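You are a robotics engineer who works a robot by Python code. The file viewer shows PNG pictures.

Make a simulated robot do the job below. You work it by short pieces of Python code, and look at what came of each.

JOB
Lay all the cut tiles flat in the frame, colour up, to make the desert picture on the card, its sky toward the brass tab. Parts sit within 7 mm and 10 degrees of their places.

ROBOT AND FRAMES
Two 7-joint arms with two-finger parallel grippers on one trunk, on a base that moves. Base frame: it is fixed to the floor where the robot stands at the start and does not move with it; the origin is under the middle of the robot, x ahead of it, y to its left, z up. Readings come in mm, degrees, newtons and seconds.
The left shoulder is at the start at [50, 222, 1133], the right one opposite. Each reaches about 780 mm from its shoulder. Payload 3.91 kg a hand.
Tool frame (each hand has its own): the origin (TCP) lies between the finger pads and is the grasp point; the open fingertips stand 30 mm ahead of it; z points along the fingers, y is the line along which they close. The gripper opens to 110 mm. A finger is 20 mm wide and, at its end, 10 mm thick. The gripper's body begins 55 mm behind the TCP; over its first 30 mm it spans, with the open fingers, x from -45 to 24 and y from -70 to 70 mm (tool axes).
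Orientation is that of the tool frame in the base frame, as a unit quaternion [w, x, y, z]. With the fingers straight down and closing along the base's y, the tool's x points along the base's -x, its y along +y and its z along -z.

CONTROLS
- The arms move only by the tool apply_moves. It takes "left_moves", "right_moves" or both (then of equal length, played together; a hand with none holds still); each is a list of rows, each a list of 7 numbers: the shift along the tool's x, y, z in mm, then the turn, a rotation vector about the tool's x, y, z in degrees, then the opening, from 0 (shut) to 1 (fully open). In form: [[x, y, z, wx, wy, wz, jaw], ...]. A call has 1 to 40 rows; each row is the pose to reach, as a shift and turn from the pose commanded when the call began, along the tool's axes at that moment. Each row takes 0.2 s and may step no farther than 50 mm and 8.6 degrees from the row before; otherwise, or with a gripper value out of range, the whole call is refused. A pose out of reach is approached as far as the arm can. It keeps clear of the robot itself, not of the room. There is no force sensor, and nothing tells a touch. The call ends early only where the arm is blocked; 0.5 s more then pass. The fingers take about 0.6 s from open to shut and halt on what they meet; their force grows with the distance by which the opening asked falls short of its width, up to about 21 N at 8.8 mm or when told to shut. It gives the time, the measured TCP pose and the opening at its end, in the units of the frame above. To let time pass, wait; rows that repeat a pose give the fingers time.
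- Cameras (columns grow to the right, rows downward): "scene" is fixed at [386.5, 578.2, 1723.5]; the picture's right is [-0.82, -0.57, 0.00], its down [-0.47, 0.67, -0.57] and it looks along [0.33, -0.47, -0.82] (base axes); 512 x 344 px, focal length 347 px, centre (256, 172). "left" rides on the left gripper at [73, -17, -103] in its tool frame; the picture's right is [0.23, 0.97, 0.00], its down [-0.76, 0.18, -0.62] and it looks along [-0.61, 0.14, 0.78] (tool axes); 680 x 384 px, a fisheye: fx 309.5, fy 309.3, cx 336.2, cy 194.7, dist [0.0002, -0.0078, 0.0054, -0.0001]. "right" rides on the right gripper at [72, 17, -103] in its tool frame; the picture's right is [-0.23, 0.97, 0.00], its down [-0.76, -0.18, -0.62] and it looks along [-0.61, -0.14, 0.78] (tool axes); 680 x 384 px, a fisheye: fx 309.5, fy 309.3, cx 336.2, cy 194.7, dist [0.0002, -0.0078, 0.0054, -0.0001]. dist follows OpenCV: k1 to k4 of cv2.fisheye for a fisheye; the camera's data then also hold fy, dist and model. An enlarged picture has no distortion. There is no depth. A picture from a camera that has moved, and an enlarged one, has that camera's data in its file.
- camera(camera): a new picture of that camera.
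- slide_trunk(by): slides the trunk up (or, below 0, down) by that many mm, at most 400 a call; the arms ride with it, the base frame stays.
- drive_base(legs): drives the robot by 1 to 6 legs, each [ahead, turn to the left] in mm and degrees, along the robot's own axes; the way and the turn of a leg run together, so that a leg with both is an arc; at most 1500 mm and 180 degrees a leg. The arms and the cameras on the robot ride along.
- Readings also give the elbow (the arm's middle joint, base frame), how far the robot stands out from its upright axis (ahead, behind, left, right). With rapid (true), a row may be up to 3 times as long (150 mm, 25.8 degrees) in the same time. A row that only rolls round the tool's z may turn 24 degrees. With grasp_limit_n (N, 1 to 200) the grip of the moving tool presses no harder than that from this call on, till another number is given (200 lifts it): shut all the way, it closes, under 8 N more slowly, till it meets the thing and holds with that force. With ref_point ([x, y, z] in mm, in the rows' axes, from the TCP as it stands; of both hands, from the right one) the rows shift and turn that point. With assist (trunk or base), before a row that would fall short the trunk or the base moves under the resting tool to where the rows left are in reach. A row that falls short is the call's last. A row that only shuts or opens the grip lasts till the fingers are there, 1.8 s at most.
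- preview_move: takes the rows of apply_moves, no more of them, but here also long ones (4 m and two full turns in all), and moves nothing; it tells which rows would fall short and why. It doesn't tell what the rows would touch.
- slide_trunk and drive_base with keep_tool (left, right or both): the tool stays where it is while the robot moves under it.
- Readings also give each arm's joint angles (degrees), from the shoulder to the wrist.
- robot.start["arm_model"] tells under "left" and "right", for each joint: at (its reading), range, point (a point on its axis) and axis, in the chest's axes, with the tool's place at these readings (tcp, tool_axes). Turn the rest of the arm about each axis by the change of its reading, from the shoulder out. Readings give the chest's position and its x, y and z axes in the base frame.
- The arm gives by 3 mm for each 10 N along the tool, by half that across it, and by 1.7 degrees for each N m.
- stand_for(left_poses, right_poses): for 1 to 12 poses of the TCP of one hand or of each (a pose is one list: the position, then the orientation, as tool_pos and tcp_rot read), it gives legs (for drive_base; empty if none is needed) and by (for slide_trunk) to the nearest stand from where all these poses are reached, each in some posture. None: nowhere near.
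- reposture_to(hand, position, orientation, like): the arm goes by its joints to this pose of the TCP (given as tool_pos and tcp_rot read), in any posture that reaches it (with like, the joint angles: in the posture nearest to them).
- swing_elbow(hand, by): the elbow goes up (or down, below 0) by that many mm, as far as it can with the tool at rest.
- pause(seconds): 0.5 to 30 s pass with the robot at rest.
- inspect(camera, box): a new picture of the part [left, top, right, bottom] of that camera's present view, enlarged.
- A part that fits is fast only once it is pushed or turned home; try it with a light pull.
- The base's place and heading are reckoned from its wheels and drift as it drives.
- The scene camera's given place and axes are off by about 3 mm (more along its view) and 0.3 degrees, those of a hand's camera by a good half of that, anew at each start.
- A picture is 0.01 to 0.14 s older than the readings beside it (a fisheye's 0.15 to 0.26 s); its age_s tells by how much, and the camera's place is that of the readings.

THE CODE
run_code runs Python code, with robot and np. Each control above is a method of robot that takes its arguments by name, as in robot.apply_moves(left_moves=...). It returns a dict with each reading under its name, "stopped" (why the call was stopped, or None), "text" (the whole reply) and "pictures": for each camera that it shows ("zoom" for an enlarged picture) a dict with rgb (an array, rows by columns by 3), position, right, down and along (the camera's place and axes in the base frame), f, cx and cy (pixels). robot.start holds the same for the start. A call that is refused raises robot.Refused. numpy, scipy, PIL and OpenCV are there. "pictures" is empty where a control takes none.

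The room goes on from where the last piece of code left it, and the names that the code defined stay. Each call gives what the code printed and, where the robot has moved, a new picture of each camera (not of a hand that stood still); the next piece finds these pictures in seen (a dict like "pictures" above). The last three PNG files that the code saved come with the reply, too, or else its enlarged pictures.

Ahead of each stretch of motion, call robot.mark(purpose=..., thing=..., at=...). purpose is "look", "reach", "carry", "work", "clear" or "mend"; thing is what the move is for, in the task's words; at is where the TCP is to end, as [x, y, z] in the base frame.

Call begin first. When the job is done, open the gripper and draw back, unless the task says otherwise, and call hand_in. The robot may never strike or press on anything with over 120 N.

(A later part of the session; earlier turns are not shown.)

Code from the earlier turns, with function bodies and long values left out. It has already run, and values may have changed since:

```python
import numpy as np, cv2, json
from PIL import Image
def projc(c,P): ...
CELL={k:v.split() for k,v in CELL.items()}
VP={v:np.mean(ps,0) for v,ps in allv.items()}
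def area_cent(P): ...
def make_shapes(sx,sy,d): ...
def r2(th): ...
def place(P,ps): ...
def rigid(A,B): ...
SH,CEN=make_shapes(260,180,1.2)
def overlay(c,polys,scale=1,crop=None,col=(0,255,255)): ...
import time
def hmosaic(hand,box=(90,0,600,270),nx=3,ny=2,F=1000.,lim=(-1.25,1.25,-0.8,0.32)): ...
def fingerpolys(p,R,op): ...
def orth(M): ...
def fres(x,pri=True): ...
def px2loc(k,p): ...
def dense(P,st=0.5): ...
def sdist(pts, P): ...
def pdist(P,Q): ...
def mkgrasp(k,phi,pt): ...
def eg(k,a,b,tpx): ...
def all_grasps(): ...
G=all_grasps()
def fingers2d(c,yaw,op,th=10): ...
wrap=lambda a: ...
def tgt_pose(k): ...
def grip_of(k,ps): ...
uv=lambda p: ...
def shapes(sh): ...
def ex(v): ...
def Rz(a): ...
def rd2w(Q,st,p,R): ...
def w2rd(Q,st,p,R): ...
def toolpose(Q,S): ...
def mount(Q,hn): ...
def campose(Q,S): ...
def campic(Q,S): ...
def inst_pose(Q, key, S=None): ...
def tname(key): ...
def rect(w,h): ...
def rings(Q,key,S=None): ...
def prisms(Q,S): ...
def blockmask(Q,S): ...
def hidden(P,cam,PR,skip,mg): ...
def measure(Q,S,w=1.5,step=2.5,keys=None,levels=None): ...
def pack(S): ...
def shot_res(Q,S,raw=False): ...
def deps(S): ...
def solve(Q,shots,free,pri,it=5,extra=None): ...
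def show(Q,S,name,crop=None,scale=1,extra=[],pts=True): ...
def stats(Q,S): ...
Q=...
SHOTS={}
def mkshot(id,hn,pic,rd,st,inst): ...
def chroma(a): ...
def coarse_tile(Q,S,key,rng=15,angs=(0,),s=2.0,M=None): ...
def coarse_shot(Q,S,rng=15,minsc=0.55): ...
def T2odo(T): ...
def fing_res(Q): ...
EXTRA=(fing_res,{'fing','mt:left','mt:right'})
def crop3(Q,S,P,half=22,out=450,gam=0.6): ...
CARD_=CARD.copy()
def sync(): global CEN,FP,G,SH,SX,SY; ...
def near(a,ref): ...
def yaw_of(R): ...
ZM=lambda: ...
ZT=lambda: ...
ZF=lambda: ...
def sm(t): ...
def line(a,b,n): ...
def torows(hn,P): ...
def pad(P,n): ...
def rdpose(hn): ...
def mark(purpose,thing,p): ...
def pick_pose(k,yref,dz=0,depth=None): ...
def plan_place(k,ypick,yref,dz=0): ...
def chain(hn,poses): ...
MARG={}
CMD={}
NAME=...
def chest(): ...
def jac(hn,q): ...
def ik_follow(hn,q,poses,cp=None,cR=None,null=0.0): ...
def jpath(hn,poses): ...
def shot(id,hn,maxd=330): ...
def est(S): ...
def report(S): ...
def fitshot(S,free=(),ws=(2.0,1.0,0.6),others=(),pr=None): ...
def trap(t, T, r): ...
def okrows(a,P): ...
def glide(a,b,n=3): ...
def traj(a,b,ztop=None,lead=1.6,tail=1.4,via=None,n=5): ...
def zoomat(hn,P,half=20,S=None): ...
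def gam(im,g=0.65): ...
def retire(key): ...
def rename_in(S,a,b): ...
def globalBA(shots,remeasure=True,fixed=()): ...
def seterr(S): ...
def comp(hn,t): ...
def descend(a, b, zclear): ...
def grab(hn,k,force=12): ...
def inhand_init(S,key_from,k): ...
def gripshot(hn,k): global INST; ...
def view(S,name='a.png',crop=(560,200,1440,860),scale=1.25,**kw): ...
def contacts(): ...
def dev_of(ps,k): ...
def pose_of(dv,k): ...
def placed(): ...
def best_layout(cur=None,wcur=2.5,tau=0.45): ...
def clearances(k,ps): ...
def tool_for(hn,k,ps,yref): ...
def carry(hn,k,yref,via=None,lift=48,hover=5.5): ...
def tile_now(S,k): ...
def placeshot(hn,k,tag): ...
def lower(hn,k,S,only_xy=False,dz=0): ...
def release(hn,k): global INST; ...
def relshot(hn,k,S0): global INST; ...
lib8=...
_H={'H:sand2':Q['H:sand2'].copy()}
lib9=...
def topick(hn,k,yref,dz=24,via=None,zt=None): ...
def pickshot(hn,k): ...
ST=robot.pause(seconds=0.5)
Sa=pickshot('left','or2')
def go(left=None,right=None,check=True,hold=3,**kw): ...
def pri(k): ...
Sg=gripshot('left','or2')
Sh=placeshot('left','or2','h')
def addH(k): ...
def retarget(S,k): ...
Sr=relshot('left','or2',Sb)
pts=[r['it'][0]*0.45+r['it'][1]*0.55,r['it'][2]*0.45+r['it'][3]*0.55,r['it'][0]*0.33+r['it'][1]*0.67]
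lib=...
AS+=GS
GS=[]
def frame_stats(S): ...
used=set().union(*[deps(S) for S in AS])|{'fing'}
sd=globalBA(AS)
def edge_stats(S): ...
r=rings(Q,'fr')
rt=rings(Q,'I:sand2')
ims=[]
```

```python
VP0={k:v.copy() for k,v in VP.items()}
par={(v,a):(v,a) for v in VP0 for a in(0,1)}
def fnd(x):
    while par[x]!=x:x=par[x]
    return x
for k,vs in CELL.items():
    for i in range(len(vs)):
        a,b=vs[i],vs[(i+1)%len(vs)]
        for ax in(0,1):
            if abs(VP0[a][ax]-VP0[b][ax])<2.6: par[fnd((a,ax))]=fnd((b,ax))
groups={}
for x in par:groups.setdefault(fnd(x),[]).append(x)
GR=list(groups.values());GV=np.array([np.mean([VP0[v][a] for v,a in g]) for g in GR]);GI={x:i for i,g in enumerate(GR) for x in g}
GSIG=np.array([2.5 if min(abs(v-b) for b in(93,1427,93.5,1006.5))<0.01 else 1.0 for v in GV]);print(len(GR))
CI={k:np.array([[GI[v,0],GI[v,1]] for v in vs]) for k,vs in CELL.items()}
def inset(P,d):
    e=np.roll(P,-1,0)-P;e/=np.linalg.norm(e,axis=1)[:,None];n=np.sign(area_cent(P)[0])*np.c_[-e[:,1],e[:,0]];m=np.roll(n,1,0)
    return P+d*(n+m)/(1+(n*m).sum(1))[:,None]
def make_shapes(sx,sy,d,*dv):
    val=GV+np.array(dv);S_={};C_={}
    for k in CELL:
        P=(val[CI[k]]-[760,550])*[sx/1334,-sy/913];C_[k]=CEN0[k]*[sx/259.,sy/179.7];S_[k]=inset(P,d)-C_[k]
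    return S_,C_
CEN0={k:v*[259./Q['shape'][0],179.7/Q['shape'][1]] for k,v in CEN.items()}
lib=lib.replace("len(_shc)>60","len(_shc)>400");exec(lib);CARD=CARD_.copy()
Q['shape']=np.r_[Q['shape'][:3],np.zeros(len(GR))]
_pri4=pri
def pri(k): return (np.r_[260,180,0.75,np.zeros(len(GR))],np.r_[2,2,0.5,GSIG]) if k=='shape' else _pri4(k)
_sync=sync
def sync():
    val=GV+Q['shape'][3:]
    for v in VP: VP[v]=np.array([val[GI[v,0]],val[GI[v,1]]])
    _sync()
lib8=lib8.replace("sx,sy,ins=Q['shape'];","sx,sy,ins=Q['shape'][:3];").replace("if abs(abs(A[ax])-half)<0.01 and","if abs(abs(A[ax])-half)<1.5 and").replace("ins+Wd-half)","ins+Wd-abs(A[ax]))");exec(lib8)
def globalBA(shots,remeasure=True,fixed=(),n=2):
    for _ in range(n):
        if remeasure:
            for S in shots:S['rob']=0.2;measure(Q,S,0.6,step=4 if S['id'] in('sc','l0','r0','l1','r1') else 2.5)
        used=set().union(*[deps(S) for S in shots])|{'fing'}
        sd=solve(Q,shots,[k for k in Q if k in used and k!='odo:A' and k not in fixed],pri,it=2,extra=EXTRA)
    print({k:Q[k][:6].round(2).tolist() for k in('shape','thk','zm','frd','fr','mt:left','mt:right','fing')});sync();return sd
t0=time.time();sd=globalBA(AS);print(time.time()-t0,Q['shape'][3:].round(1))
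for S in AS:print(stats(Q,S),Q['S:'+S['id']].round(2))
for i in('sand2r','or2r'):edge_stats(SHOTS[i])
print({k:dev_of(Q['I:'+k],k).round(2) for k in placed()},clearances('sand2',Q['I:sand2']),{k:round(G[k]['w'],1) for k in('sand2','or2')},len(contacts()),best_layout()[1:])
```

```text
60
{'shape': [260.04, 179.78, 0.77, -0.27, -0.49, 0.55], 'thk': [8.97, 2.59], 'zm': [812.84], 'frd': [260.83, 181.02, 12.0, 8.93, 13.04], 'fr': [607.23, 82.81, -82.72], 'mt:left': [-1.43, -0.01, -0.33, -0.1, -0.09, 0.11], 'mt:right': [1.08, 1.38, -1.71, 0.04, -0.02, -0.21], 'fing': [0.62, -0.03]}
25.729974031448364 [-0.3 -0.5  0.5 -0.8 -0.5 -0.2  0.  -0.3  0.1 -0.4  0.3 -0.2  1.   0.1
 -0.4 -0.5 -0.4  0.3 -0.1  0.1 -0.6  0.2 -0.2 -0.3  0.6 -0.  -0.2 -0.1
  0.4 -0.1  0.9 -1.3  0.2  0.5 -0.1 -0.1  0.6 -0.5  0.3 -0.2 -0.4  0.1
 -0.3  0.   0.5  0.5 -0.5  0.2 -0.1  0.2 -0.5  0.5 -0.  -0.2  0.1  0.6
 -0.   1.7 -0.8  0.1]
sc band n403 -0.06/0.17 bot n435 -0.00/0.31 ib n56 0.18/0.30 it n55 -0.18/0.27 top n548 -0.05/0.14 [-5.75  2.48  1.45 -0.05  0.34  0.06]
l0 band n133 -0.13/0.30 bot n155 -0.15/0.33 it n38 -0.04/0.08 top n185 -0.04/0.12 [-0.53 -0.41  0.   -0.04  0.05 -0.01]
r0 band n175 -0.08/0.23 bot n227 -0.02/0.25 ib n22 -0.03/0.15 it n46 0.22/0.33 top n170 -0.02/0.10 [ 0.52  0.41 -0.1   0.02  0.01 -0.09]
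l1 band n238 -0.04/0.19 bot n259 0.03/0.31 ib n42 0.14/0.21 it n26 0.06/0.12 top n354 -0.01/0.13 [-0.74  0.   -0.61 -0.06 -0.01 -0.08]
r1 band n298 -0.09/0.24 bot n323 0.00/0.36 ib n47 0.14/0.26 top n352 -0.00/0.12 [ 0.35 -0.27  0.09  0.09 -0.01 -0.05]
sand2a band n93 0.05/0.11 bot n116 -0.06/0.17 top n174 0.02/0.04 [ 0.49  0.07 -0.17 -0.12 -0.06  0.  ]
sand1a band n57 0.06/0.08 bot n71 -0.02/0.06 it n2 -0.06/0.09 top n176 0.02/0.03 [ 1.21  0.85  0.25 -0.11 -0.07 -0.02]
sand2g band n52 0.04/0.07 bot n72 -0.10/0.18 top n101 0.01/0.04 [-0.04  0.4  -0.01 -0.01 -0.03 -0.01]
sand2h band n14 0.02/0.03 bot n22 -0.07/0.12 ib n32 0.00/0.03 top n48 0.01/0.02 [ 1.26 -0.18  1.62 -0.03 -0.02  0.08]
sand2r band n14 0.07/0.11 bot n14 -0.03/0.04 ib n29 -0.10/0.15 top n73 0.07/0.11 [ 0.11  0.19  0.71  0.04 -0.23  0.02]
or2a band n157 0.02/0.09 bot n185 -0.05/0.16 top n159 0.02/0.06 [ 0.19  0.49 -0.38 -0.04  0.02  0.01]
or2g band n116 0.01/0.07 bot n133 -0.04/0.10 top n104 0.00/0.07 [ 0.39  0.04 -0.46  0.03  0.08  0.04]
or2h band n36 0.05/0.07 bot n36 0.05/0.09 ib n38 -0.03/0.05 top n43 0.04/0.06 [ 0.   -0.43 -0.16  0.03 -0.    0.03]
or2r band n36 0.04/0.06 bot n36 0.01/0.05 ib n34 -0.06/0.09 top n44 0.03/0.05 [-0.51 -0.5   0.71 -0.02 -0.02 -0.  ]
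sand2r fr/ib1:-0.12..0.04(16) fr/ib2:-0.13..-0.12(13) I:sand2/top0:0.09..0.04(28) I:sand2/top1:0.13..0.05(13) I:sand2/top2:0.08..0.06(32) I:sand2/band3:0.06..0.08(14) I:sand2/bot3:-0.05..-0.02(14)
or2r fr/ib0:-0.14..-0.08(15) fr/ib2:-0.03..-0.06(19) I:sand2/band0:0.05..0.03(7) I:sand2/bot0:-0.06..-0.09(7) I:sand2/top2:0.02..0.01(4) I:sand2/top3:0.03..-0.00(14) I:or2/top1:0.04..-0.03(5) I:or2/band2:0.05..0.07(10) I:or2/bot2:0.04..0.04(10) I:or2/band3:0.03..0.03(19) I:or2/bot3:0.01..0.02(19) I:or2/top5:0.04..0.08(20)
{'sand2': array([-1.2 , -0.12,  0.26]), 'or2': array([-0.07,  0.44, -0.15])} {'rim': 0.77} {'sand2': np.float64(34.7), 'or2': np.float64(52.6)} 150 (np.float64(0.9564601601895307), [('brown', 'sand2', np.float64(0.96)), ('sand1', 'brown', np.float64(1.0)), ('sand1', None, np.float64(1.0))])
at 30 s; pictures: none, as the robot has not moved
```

```python
lib=lib.replace("(Q['frd'][3] if key[0]=='I' else 0)","(Q['frd'][3]+Q['zi'][0] if key[0]=='I' else 0)").replace("d={'shape','thk',","d={'zi','shape','thk',");exec(lib);CARD=CARD_.copy()
Q['zi']=np.zeros(1);_pri5=pri
def pri(k): return (np.zeros(1),[0.8]) if k=='zi' else _pri5(k)
ZF=lambda:Q['zm'][0]+Q['frd'][3]+Q['zi'][0]
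AS+=[SHOTS['or2b'],SHOTS['or2b2']]
sd=globalBA(AS,n=1);print(Q['zi'],sd['zi'])
for S in AS[5:]:print(stats(Q,S),Q['S:'+S['id']].round(2),(est(S)[0]-S['cmd'][:4]).round(2))
print({k:dev_of(Q['I:'+k],k).round(2) for k in placed()},clearances('sand2',Q['I:sand2']),best_layout()[1:])
print([round(tile_now(SHOTS[i],'or2')[1],2) for i in('or2b','or2b2')],Q['H:or2'],Q['H:sand2'])
```

```text
{'shape': [260.01, 179.75, 0.76, -0.29, -0.5, 0.51], 'thk': [8.92, 2.57], 'zm': [812.59], 'frd': [261.21, 181.6, 12.0, 8.49, 13.23], 'fr': [607.4, 82.71, -82.76], 'mt:left': [-1.49, 0.08, -0.19, -0.08, -0.09, 0.12], 'mt:right': [0.96, 1.33, -1.58, 0.03, -0.01, -0.21], 'fing': [0.55, -0.03]}
[0.97348969] [0.18749022]
sand2a band n93 0.04/0.11 bot n115 -0.02/0.16 top n174 0.03/0.06 [ 0.5   0.12 -0.34 -0.12 -0.08  0.02] [ 0.66 -0.41 -0.1   0.13]
sand1a band n57 0.05/0.07 bot n71 -0.03/0.07 it n2 -0.03/0.04 top n176 0.03/0.05 [ 1.22  0.65  0.07 -0.07 -0.08 -0.02] [ 1.54  0.35 -0.25 -0.05]
sand2g band n52 0.04/0.07 bot n73 -0.08/0.18 top n102 0.02/0.05 [ 0.    0.43 -0.2   0.   -0.06  0.01] [ 0.71  0.11 -0.   -0.25]
sand2h band n14 0.02/0.02 bot n22 -0.08/0.13 ib n32 0.01/0.03 top n48 0.01/0.02 [ 1.25 -0.13  1.52 -0.04  0.    0.08] [ 1.97 -0.62  1.8   0.1 ]
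sand2r band n14 0.02/0.03 bot n14 -0.07/0.11 ib n29 -0.04/0.06 top n73 0.02/0.04 [ 0.34  0.34  0.77  0.01 -0.11 -0.01] [ 0.91 -0.28  1.88 -0.01]
or2a band n157 0.02/0.08 bot n185 -0.04/0.15 top n159 0.02/0.06 [ 0.19  0.55 -0.52 -0.03  0.01  0.02] [ 1.26  0.04 -0.39  0.03]
or2g band n116 0.02/0.07 bot n131 -0.03/0.10 top n104 0.00/0.07 [ 0.4   0.07 -0.59  0.04  0.07  0.05] [ 0.11 -0.26 -0.08  0.26]
or2h band n36 0.02/0.04 bot n36 0.04/0.07 ib n38 -0.01/0.05 top n43 0.01/0.02 [ 0.14 -0.3  -0.19  0.01  0.    0.02] [0.98 0.53 0.71 0.02]
or2r band n36 -0.01/0.03 bot n36 -0.03/0.04 ib n34 -0.01/0.03 top n43 0.00/0.02 [-0.36 -0.37  0.73 -0.02  0.01 -0.01] [ 1.75  0.77  0.57 -0.15]
or2b band n36 0.01/0.02 bot n36 0.02/0.04 ib n37 0.01/0.06 top n43 0.01/0.02 [-0.16 -0.12 -0.08  0.01  0.01  0.  ] [ 1.15  0.94  0.65 -0.11]
or2b2 band n36 0.02/0.03 bot n36 0.02/0.04 ib n36 -0.01/0.04 top n43 0.01/0.02 [-0.43 -0.29  0.74 -0.01  0.02  0.  ] [ 1.67  0.85  0.58 -0.13]
{'sand2': array([-1.52, -0.05,  0.23]), 'or2': array([-0.2 ,  0.4 , -0.18])} {'rim': 1.2} (np.float64(0.9944003835086153), [('brown', 'sand2', np.float64(0.99)), ('sand1', 'brown', np.float64(1.02)), ('sand1', None, np.float64(1.02))])
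[np.float64(-0.22), np.float64(-0.31)] [ 9.06095728e+00 -4.26083273e+00  2.70271682e+01  1.79953527e+02
 -2.46322434e-02 -2.57390732e-01] [-0.51459022  0.58507029 26.70013162  0.28072083  0.03355841  0.1789656 ]
at 30 s; pictures: none, as the robot has not moved
```

```python
lib9=lib9.replace("lead=1.8,tail=1.0","lead=1.8,tail=1.8");exec(lib9)
lib8=lib8.replace("lead=1.6,tail=1.6","lead=1.6,tail=2.2").replace("hover=5.5","hover=4.0");exec(lib8)
seterr(SHOTS['or2r']);LOG={}
def fetch(hn,k,y1,y2,move=True,via1=None,via2=None,**kw):
    global Sa,Sg,Sh
    if move: topick(hn,k,y1,via=via1)
    Sa=pickshot(hn,k);view(Sa,'a.png',crop=(300,0,1900,950),scale=0.55)
    if not Sa['ok']: print('TILE NOT AS EXPECTED');return
    grab(hn,k);Sg=gripshot(hn,k);addH(k)
    if abs(ST[hn+'_opening']-G[k]['w'])>2.5: view(Sg,'b.png');print('ODD GRIP');return
    carry(hn,k,y2,via=via2,**kw);Sh=placeshot(hn,k,'h');addH(k);view(Sh,'b.png',crop=(200,0,1900,950),scale=0.8);GS.extend([Sg,Sh]);print('t',ST['t'])
fetch('left','blue2',17,7)
```

```text
blue2a band n14 0.03/0.05 bot n25 0.04/0.10 it n34 -0.07/0.16 top n41 0.05/0.08
  actual-cmd [ 0.14 -0.27 -0.33  0.01] tilt [-0.05 -0.21] vis-read [-0.99  0.44 -0.21 -0.02  0.02 -0.07] op 38.0 tips over mat 28.82
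  tile refit [-0.31  0.06 -0.22] {'fr': (34, 1.0), 'M:blue2': (66, 0.97), 'I:or2': (14, 1.0)}
  colour check 0.84 [0. 0.]
  finger room [(5.9, 'M:blue2'), (93.4, 'M:pink1'), (123.7, 'M:purple')]
blue2 opening 26.0 width 26.3 t 36.7
blue2g band n8 0.01/0.02 bot n19 0.65/0.96 it n28 -0.03/0.07 top n31 0.02/0.03
  actual-cmd [-0.11 -0.42 -0.78 -0.05] tilt [-0.02 -0.33] vis-read [-0.94 -0.3  -0.58  0.03  0.02 -0.06] op 26.0 tips over mat 5.26
  shift on closing [-0.15 -0.04  0.14]
  in hand [ -7.6   -2.76  26.39 -89.8    0.     0.  ]
blue2 dev [-0.03  0.    0.08] layout min gap 0.99 fingers over []
blue2h band n90 0.06/0.11 bot n99 -0.11/0.27 ib n44 -0.04/0.06 top n87 0.03/0.07
  actual-cmd [ 1.61  0.48  0.09 -0.06] tilt [-0.02  0.1 ] vis-read [ 0.1  -0.41 -0.32 -0.06 -0.05 -0.12] op 26.0 tips over mat 29.41
  slip [-0.01 -0.01  0.02  0.05 -0.13  0.17] moved {'or2': [0.25, 0.05, -0.02]}
  off target [1.69 0.86 0.03] bottom over floor 14.60 tips over floor 19.94 
  clear now {'rim': -0.24} at target {'rim': 1.55} worst [('brown', 'sand2', np.float64(0.99)), ('sand1', 'brown', np.float64(1.01)), ('sand1', None, np.float64(1.02))]
t 39.6
at 40 s; pictures: scene, left, a.png, b.png
```

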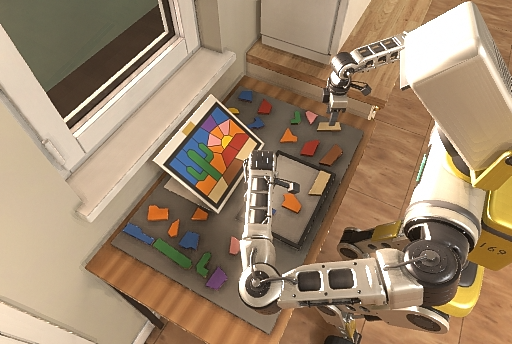

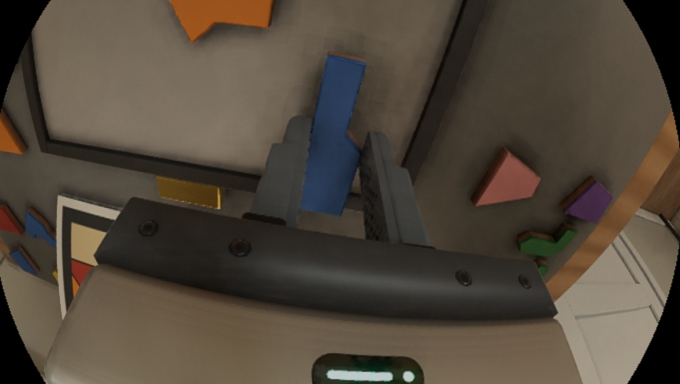

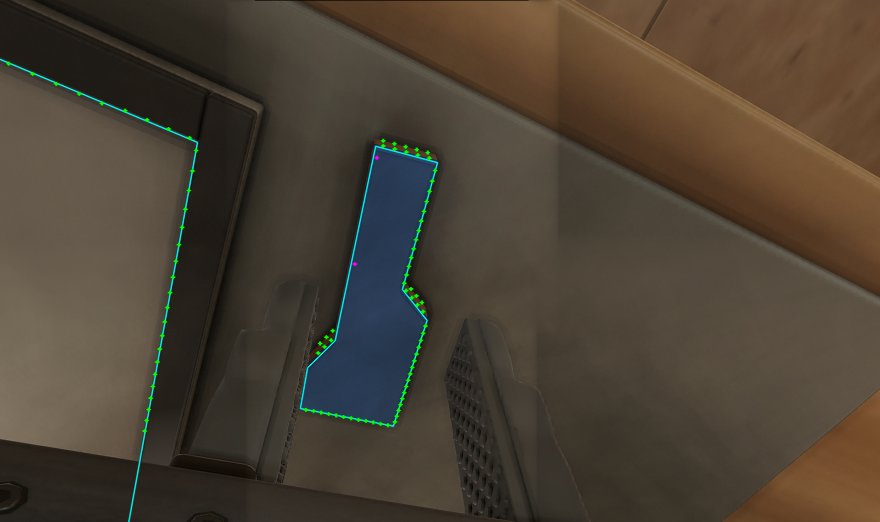

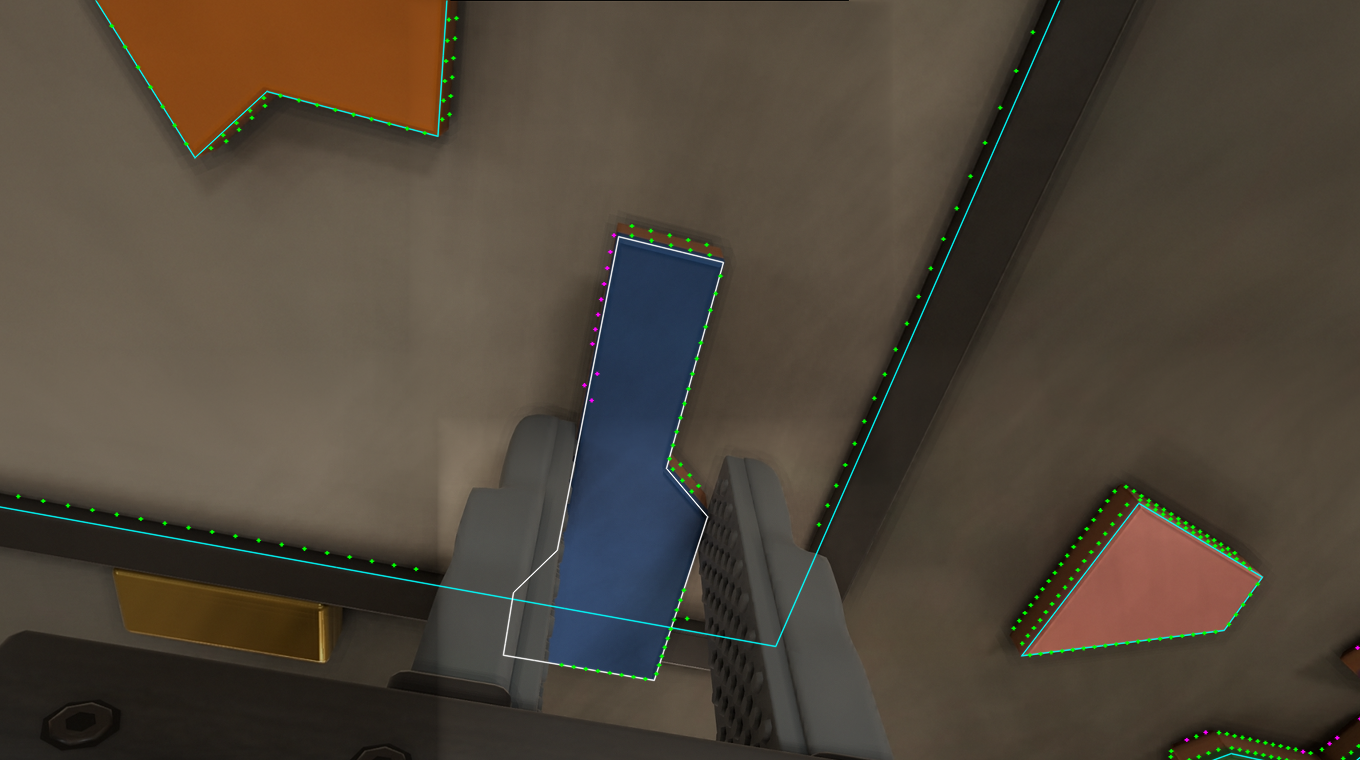

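```python
lib=lib.replace("lv=['top'] if fc<0.02 else (['band'] if tname(key)!='brown' and fc>0.12 else [])+(['bot'] if key[0]!='I' or fc>0.12 else [])",
"lv=['top'] if fc<0.02 else (['band'] if tname(key)!='brown' and (fc>0.12 or tname(key)[:2] not in('or','sa')) else [])+(['bot'] if fc>0.15 else [])");exec(lib);CARD=CARD_.copy()
EP={'left':np.array([1.3,0.5,0.5,0]),'right':np.array([1.,0,0,0])};EM={'left':np.array([0.3,-0.2,-0.3,0]),'right':np.array([1.,0,0,0])}
lib8=lib8.replace("    mark('carry',NAME[k],t)\n    go(**{hn:traj","    mark('carry',NAME[k],t);EM[hn]=0.5*EM[hn]+0.5*ERR[hn];ERR[hn]=EP[hn].copy()\n    go(**{hn:traj");exec(lib8)
lib9=lib9.replace("    go(**{hn:traj","    EP[hn]=0.5*EP[hn]+0.5*ERR[hn];ERR[hn]=EM[hn].copy()\n    go(**{hn:traj");exec(lib9)
lower('left','blue2',Sh);Sb=placeshot('left','blue2','b');view(Sb,'b.png',crop=(200,0,1900,950),scale=0.6)
```

```text
blue2b band n76 0.10/0.16 bot n73 -0.09/0.14 ib n40 -0.05/0.08 top n73 0.04/0.09
  actual-cmd [ 1.31  0.06 -0.3  -0.02] tilt [-0.01  0.11] vis-read [-0.36 -0.12 -0.07 -0.1   0.04 -0.05] op 26.0 tips over mat 14.51
  slip [ 0.02 -0.08 -0.02  0.07 -0.03 -0.03] moved {}
  off target [-0.36 -0.53  0.11] bottom over floor -0.28 tips over floor 5.05 
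  clear now {'rim': 1.94} at target {'rim': 1.55} worst [('brown', 'sand2', np.float64(0.99)), ('sand1', 'brown', np.float64(1.01)), ('sand1', None, np.float64(1.02))]
at 41 s; pictures: scene, left, b.png
```

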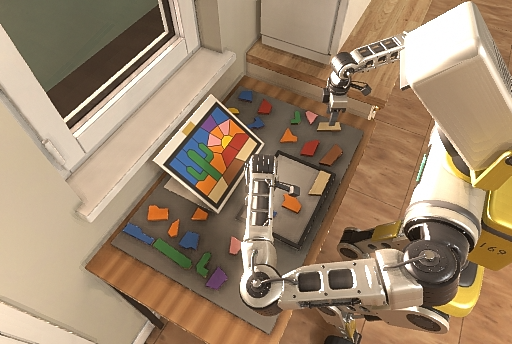

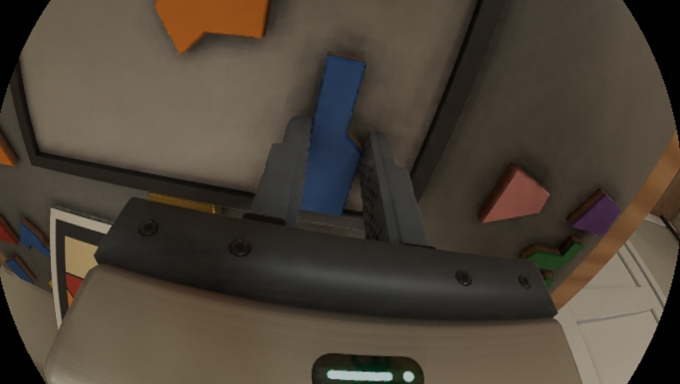

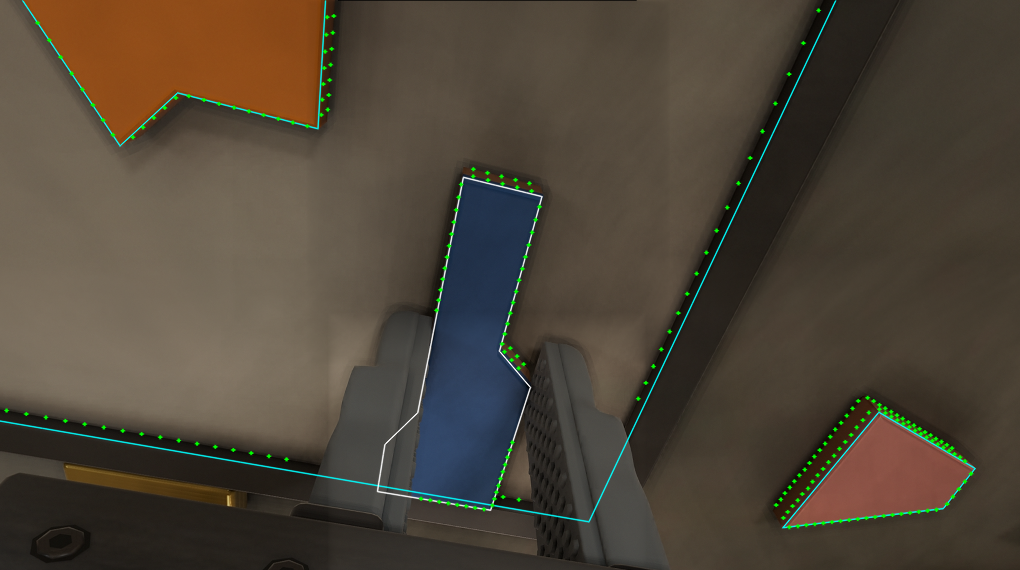

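```python
def trim(hn,k,S,gain=0.8,dz=0.0):
    t,zset,over=tool_for(hn,k,S['tgt'],CMD[hn][3]);d=t[:4]-est(S)[0];d[2]=dz;c=CMD[hn].copy();c[:4]+=d*[gain,gain,1,gain];print('trim',d.round(2));mark('carry',NAME[k],t)
    go(**{hn:[c,c]},hold=2)
def finish(hn,k,S):
    global Sr
    release(hn,k);Sr=relshot(hn,k,S);view(Sr,'c.png',crop=(200,0,1900,950),scale=0.7);GS.append(Sr)
trim('left','blue2',Sb,dz=0.2);Sb=placeshot('left','blue2','b2')
finish('left','blue2',Sb)
```

```text
trim [ 0.31  0.54  0.2  -0.11]
blue2b2 band n81 0.09/0.14 bot n74 -0.08/0.13 ib n40 -0.03/0.06 top n73 0.03/0.08
  actual-cmd [ 1.26 -0.2  -0.25  0.1 ] tilt [0.  0.1] vis-read [-0.27 -0.05 -0.04 -0.09  0.03 -0.03] op 26.0 tips over mat 14.75
  slip [ 0.   -0.01 -0.01  0.01 -0.02 -0.01] moved {}
  off target [-0.15 -0.38  0.14] bottom over floor -0.03 tips over floor 5.29 
  clear now {'rim': 1.7} at target {'rim': 1.55} worst [('brown', 'sand2', np.float64(0.99)), ('sand1', 'brown', np.float64(1.01)), ('sand1', None, np.float64(1.02))]
blue2r band n82 0.07/0.14 bot n71 -0.10/0.16 ib n40 0.01/0.10 top n76 0.02/0.10
  actual-cmd [ 1.17 -0.24 -0.1   0.08] tilt [-0.02  0.05] vis-read [-0.41 -0.09  0.11 -0.11 -0.02 -0.05] op 29.9 tips over mat 14.90
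  moved {'blue2': [-0.36, -0.15, -0.06]} 
  dev [ 0.35 -0.57  0.17] clear {'rim': 2.1} layout [('brown', 'sand2', np.float64(0.97)), ('sand1', 'brown', np.float64(1.0)), ('sand1', None, np.float64(1.01))]
at 43 s; pictures: scene, left, c.png
```

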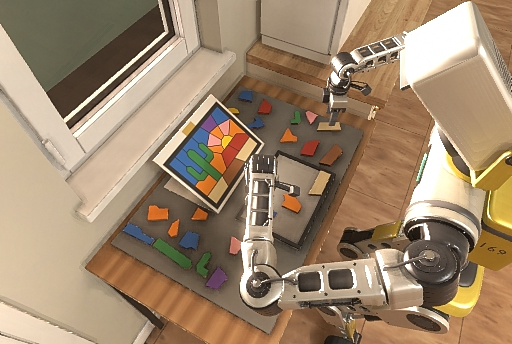

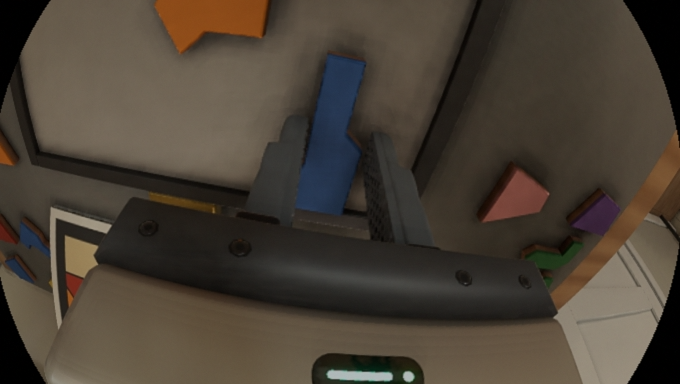

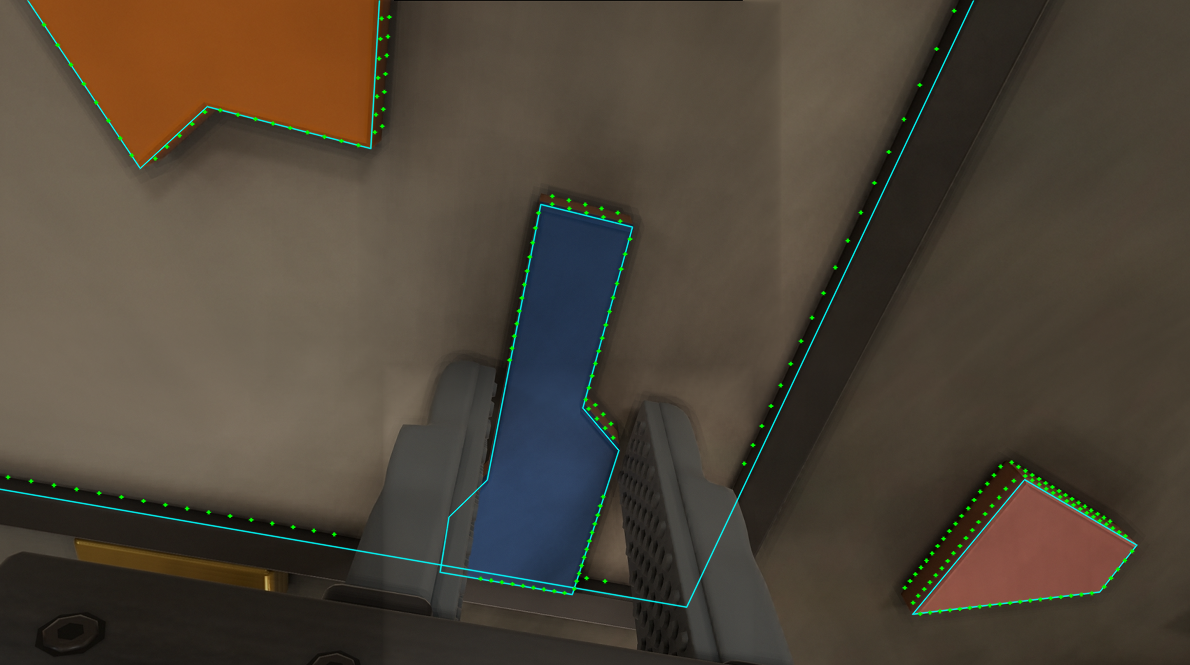

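```python
AS+=GS;GS=[];sd=globalBA(AS,n=1,remeasure=False);print(Q['zi'],{k:dev_of(Q['I:'+k],k).round(2) for k in placed()});seterr(Sr)
fetch('left','armL',-86,7)
```

```text
{'shape': [259.82, 179.61, 0.74, -0.19, -0.38, 0.47], 'thk': [8.88, 2.6], 'zm': [812.86], 'frd': [261.26, 181.63, 12.0, 8.18, 13.24], 'fr': [607.51, 82.77, -82.77], 'mt:left': [-1.44, 0.12, -0.21, -0.08, -0.1, 0.15], 'mt:right': [0.95, 1.32, -1.64, 0.03, 0.01, -0.21], 'fing': [0.57, -0.03]}
[1.03694371] {'sand2': array([-1.46, -0.14,  0.22]), 'or2': array([-0.21,  0.57, -0.22]), 'blue2': array([ 0.31, -0.61,  0.2 ])}
armLa band n205 -0.01/0.10 bot n173 -0.01/0.15 top n208 0.01/0.11
  actual-cmd [ 0.62  0.42 -0.52  0.08] tilt [-0.2   0.02] vis-read [-0.25  0.66 -0.16  0.02 -0.03 -0.02] op 29.9 tips over mat 29.46
  tile refit [ 0.    0.09 -0.08] {'M:blue1': (20, 0.95), 'M:or1': (103, 0.93), 'M:or3': (75, 0.99), 'M:blue4': (53, 1.0), 'M:trunk': (161, 1.0), 'M:armL': (72, 0.97), 'M:purple': (88, 1.0), 'M:pink1': (14, 1.0)}
  colour check 0.91 [-0.   0.5]
  finger room [(5.7, 'M:armL'), (11.5, 'M:trunk'), (11.8, 'M:blue4')]
armL opening 18.3 width 18.6 t 49.7
armLg band n161 0.05/0.08 bot n154 -0.01/0.12 top n136 0.00/0.10
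  actual-cmd [ 1.05  1.19 -0.19  0.25] tilt [-0.21  0.06] vis-read [ 0.07 -0.04 -0.3   0.08  0.01  0.01] op 18.3 tips over mat 6.01
  shift on closing [0.21 0.13 0.7 ]
  in hand [  9.71  -5.08  27.11 -89.47   0.     0.  ]
armL dev [ 0.03 -0.63  0.06] layout min gap 1.00 fingers over ['blue2']
armLh band n85 0.03/0.10 bot n78 -0.12/0.18 ib n16 -0.03/0.05 top n105 0.00/0.06
  actual-cmd [1.1  0.1  0.55 0.22] tilt [-0.   -0.08] vis-read [-0.47 -0.65 -0.21 -0.04  0.05  0.07] op 18.2 tips over mat 29.22
  slip [ 0.02  0.09 -0.06  0.04 -0.07 -0.03] moved {}
  off target [-0.1   0.04  0.2 ] bottom over floor 14.06 tips over floor 20.00 
  clear now {'blue2': 1.53} at target {'blue2': 1.47} worst [('brown', 'sand2', np.float64(1.0)), ('sand1', 'brown', np.float64(1.03)), ('sand1', None, np.float64(1.03))]
t 54.2
at 54 s; pictures: scene, left, a.png, b.png
```

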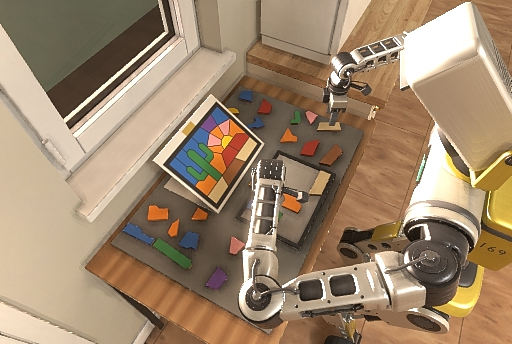

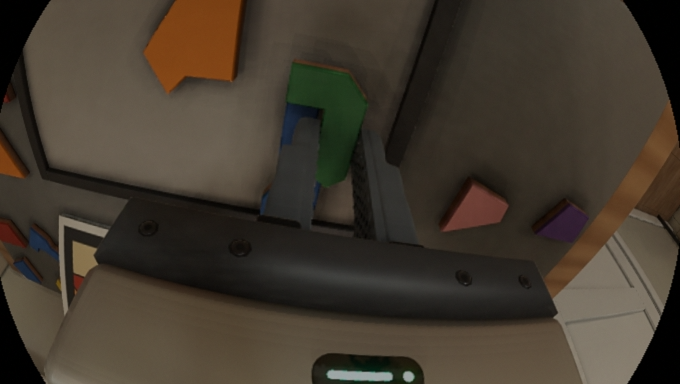

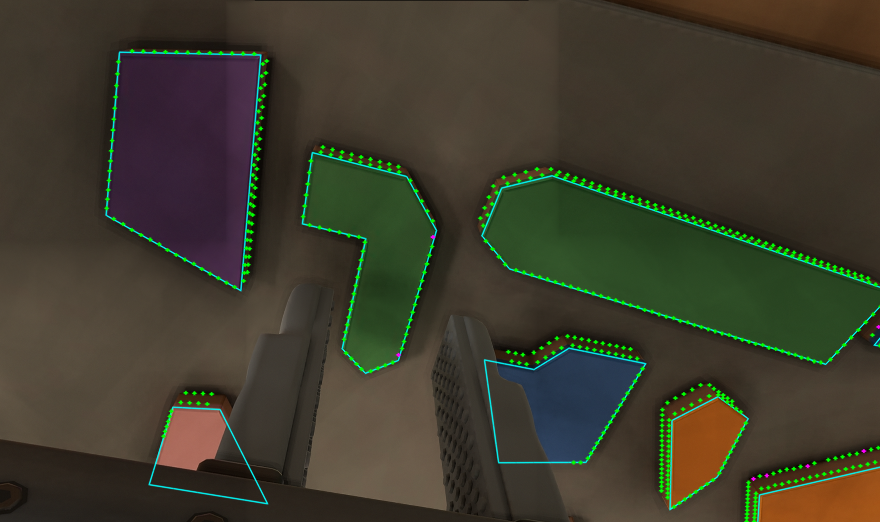

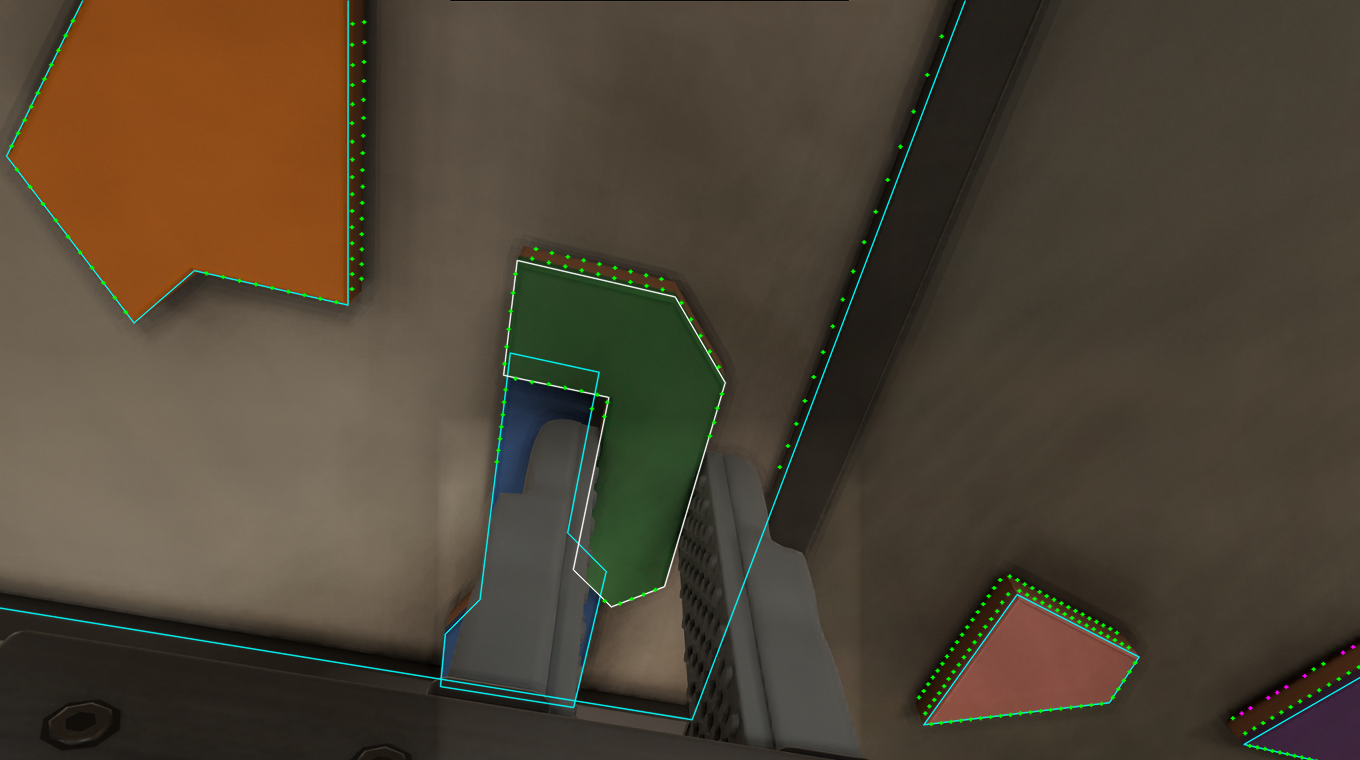

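```python
def setin(hn,k,tol=0.8,auto=True):
    global Sb
    lower(hn,k,Sh);Sb=placeshot(hn,k,'b');view(Sb,'b.png',crop=(200,0,1900,950),scale=0.6)
    t,zset,over=tool_for(hn,k,Sb['tgt'],CMD[hn][3]);dz=est(Sb)[0][2]-t[2];now,_=tile_now(Sb,k);cl=clearances(k,now);print('  z off %.2f'%dz)
    off=np.abs(place(SH[k],now)-place(SH[k],Sb['tgt'])).max()
    if auto and off<tol and min(list(cl.values())+[9])>0.35 and -0.75<dz<1.0 and np.abs(Q['H:'+k]-_H['H:'+k]).max()<0.6: finish(hn,k,Sb)
    else: print('NOT RELEASED, off %.2f'%off)
setin('left','armL')
```

```text
armLb band n80 0.07/0.14 bot n75 -0.09/0.13 ib n17 -0.02/0.07 top n101 0.00/0.04
  actual-cmd [ 1.13  0.13  0.35 -0.09] tilt [-0.03 -0.05] vis-read [ 0.48 -0.49 -0.94 -0.08  0.    0.  ] op 18.2 tips over mat 19.85
  slip [-0.02 -0.07  0.06  0.04 -0.17 -0.16] moved {}
  off target [ 0.05  0.02 -0.3 ] bottom over floor 4.64 tips over floor 10.63 
  clear now {'blue2': 1.46} at target {'blue2': 1.47} worst [('brown', 'sand2', np.float64(1.0)), ('sand1', 'brown', np.float64(1.03)), ('sand1', None, np.float64(1.03))]
  z off -0.20
armLr band n81 0.06/0.12 bot n73 -0.09/0.14 ib n16 -0.03/0.09 top n124 0.01/0.05
  actual-cmd [ 1.18  0.09  0.4  -0.08] tilt [-0.03 -0.04] vis-read [ 0.53 -0.42 -0.89 -0.08  0.02  0.01] op 23.1 tips over mat 19.90
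  moved {} 
  dev [-0.02 -0.53 -0.33] clear {'blue2': 1.42} layout [('brown', 'sand2', np.float64(1.0)), ('sand1', 'brown', np.float64(1.03)), ('sand1', None, np.float64(1.04))]
at 57 s; pictures: scene, left, b.png, c.png
```

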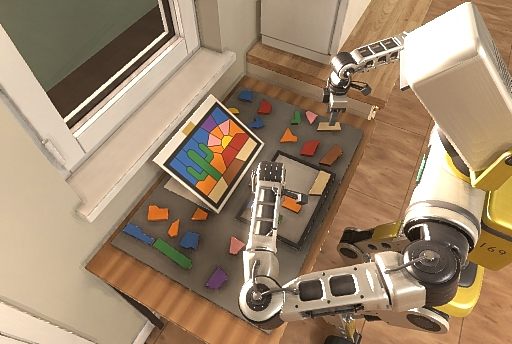

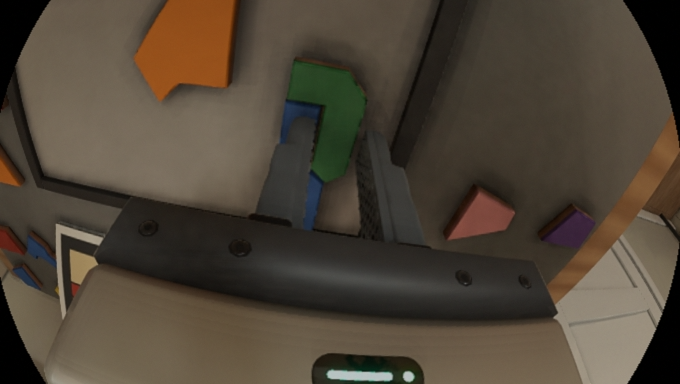

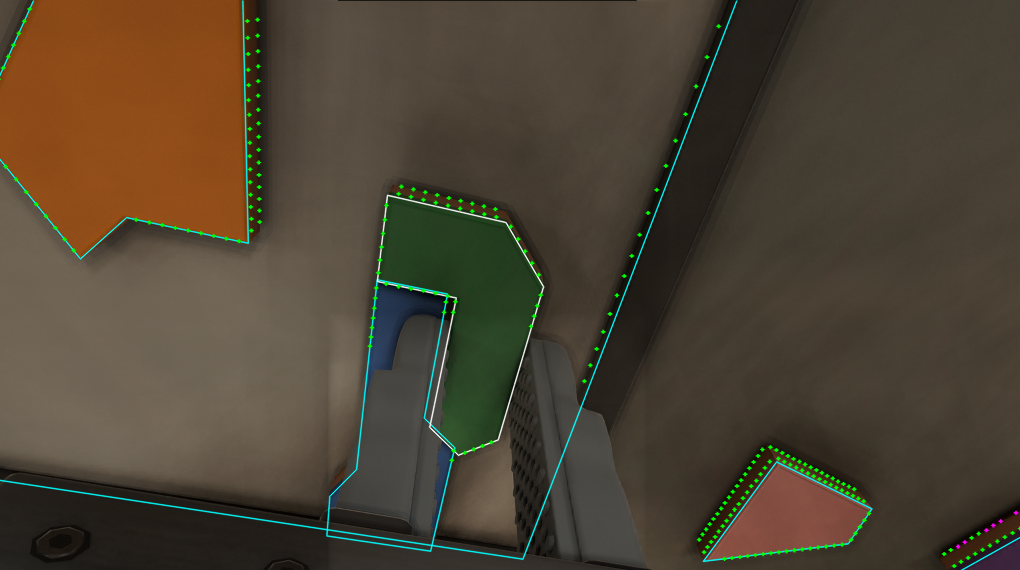

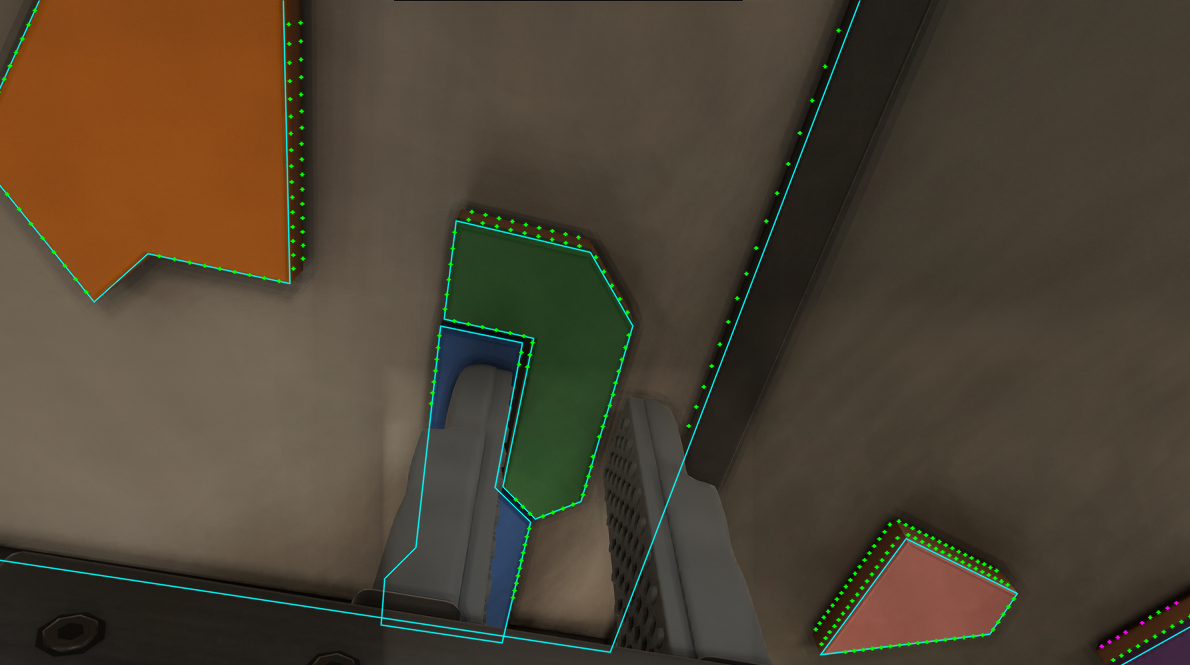

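```python
MARG['blue4']=8
fetch('left','blue4',18,20)
```

```text
blue4a band n102 0.01/0.07 bot n98 -0.07/0.11 top n111 0.00/0.07
  actual-cmd [ 1.07  0.34 -0.2   0.14] tilt [-0.13  0.07] vis-read [-1.04  0.28 -0.62 -0.    0.05  0.07] op 57.4 tips over mat 29.72
  tile refit [-0.03 -0.03 -0.03] {'M:or3': (49, 1.0), 'M:or4': (72, 1.0), 'M:blue4': (83, 0.99), 'M:trunk': (91, 1.0), 'M:purple': (16, 0.94)}
  colour check 0.94 [0. 0.]
  finger room [(2.5, 'M:trunk'), (4.0, 'M:blue4'), (27.9, 'M:or4')]
blue4 opening 48.9 width 49.4 t 62.2
blue4g band n79 0.01/0.04 bot n79 -0.09/0.13 top n74 -0.02/0.06
  actual-cmd [0.77 0.51 0.43 0.16] tilt [-0.15  0.06] vis-read [-0.11 -0.42 -0.1  -0.02 -0.01  0.04] op 48.9 tips over mat 6.31
  shift on closing [-0.07  0.27 -0.07]
  in hand [  -0.4    -0.12   27.43 -102.83    0.      0.  ]
blue4 dev [ 0.5   0.1  -0.09] layout min gap 1.00 fingers over []
blue4h band n79 0.03/0.08 bot n72 -0.03/0.09 ib n49 -0.05/0.10 top n158 0.02/0.07
  actual-cmd [1.05 0.21 0.07 0.07] tilt [ 0.13 -0.08] vis-read [ 0.3   0.54  0.25 -0.   -0.08  0.08] op 48.8 tips over mat 29.00
  slip [-0.06  0.   -0.06 -0.09  0.   -0.37] moved {}
  off target [-0.07  0.22  0.01] bottom over floor 13.53 tips over floor 19.78 
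  clear now {'rim': 1.57} at target {'rim': 1.53} worst [('brown', 'sand2', np.float64(1.0)), ('sand1', 'brown', np.float64(1.04)), ('sand1', None, np.float64(1.04))]
t 65.7
at 66 s; pictures: scene, left, a.png, b.png
```

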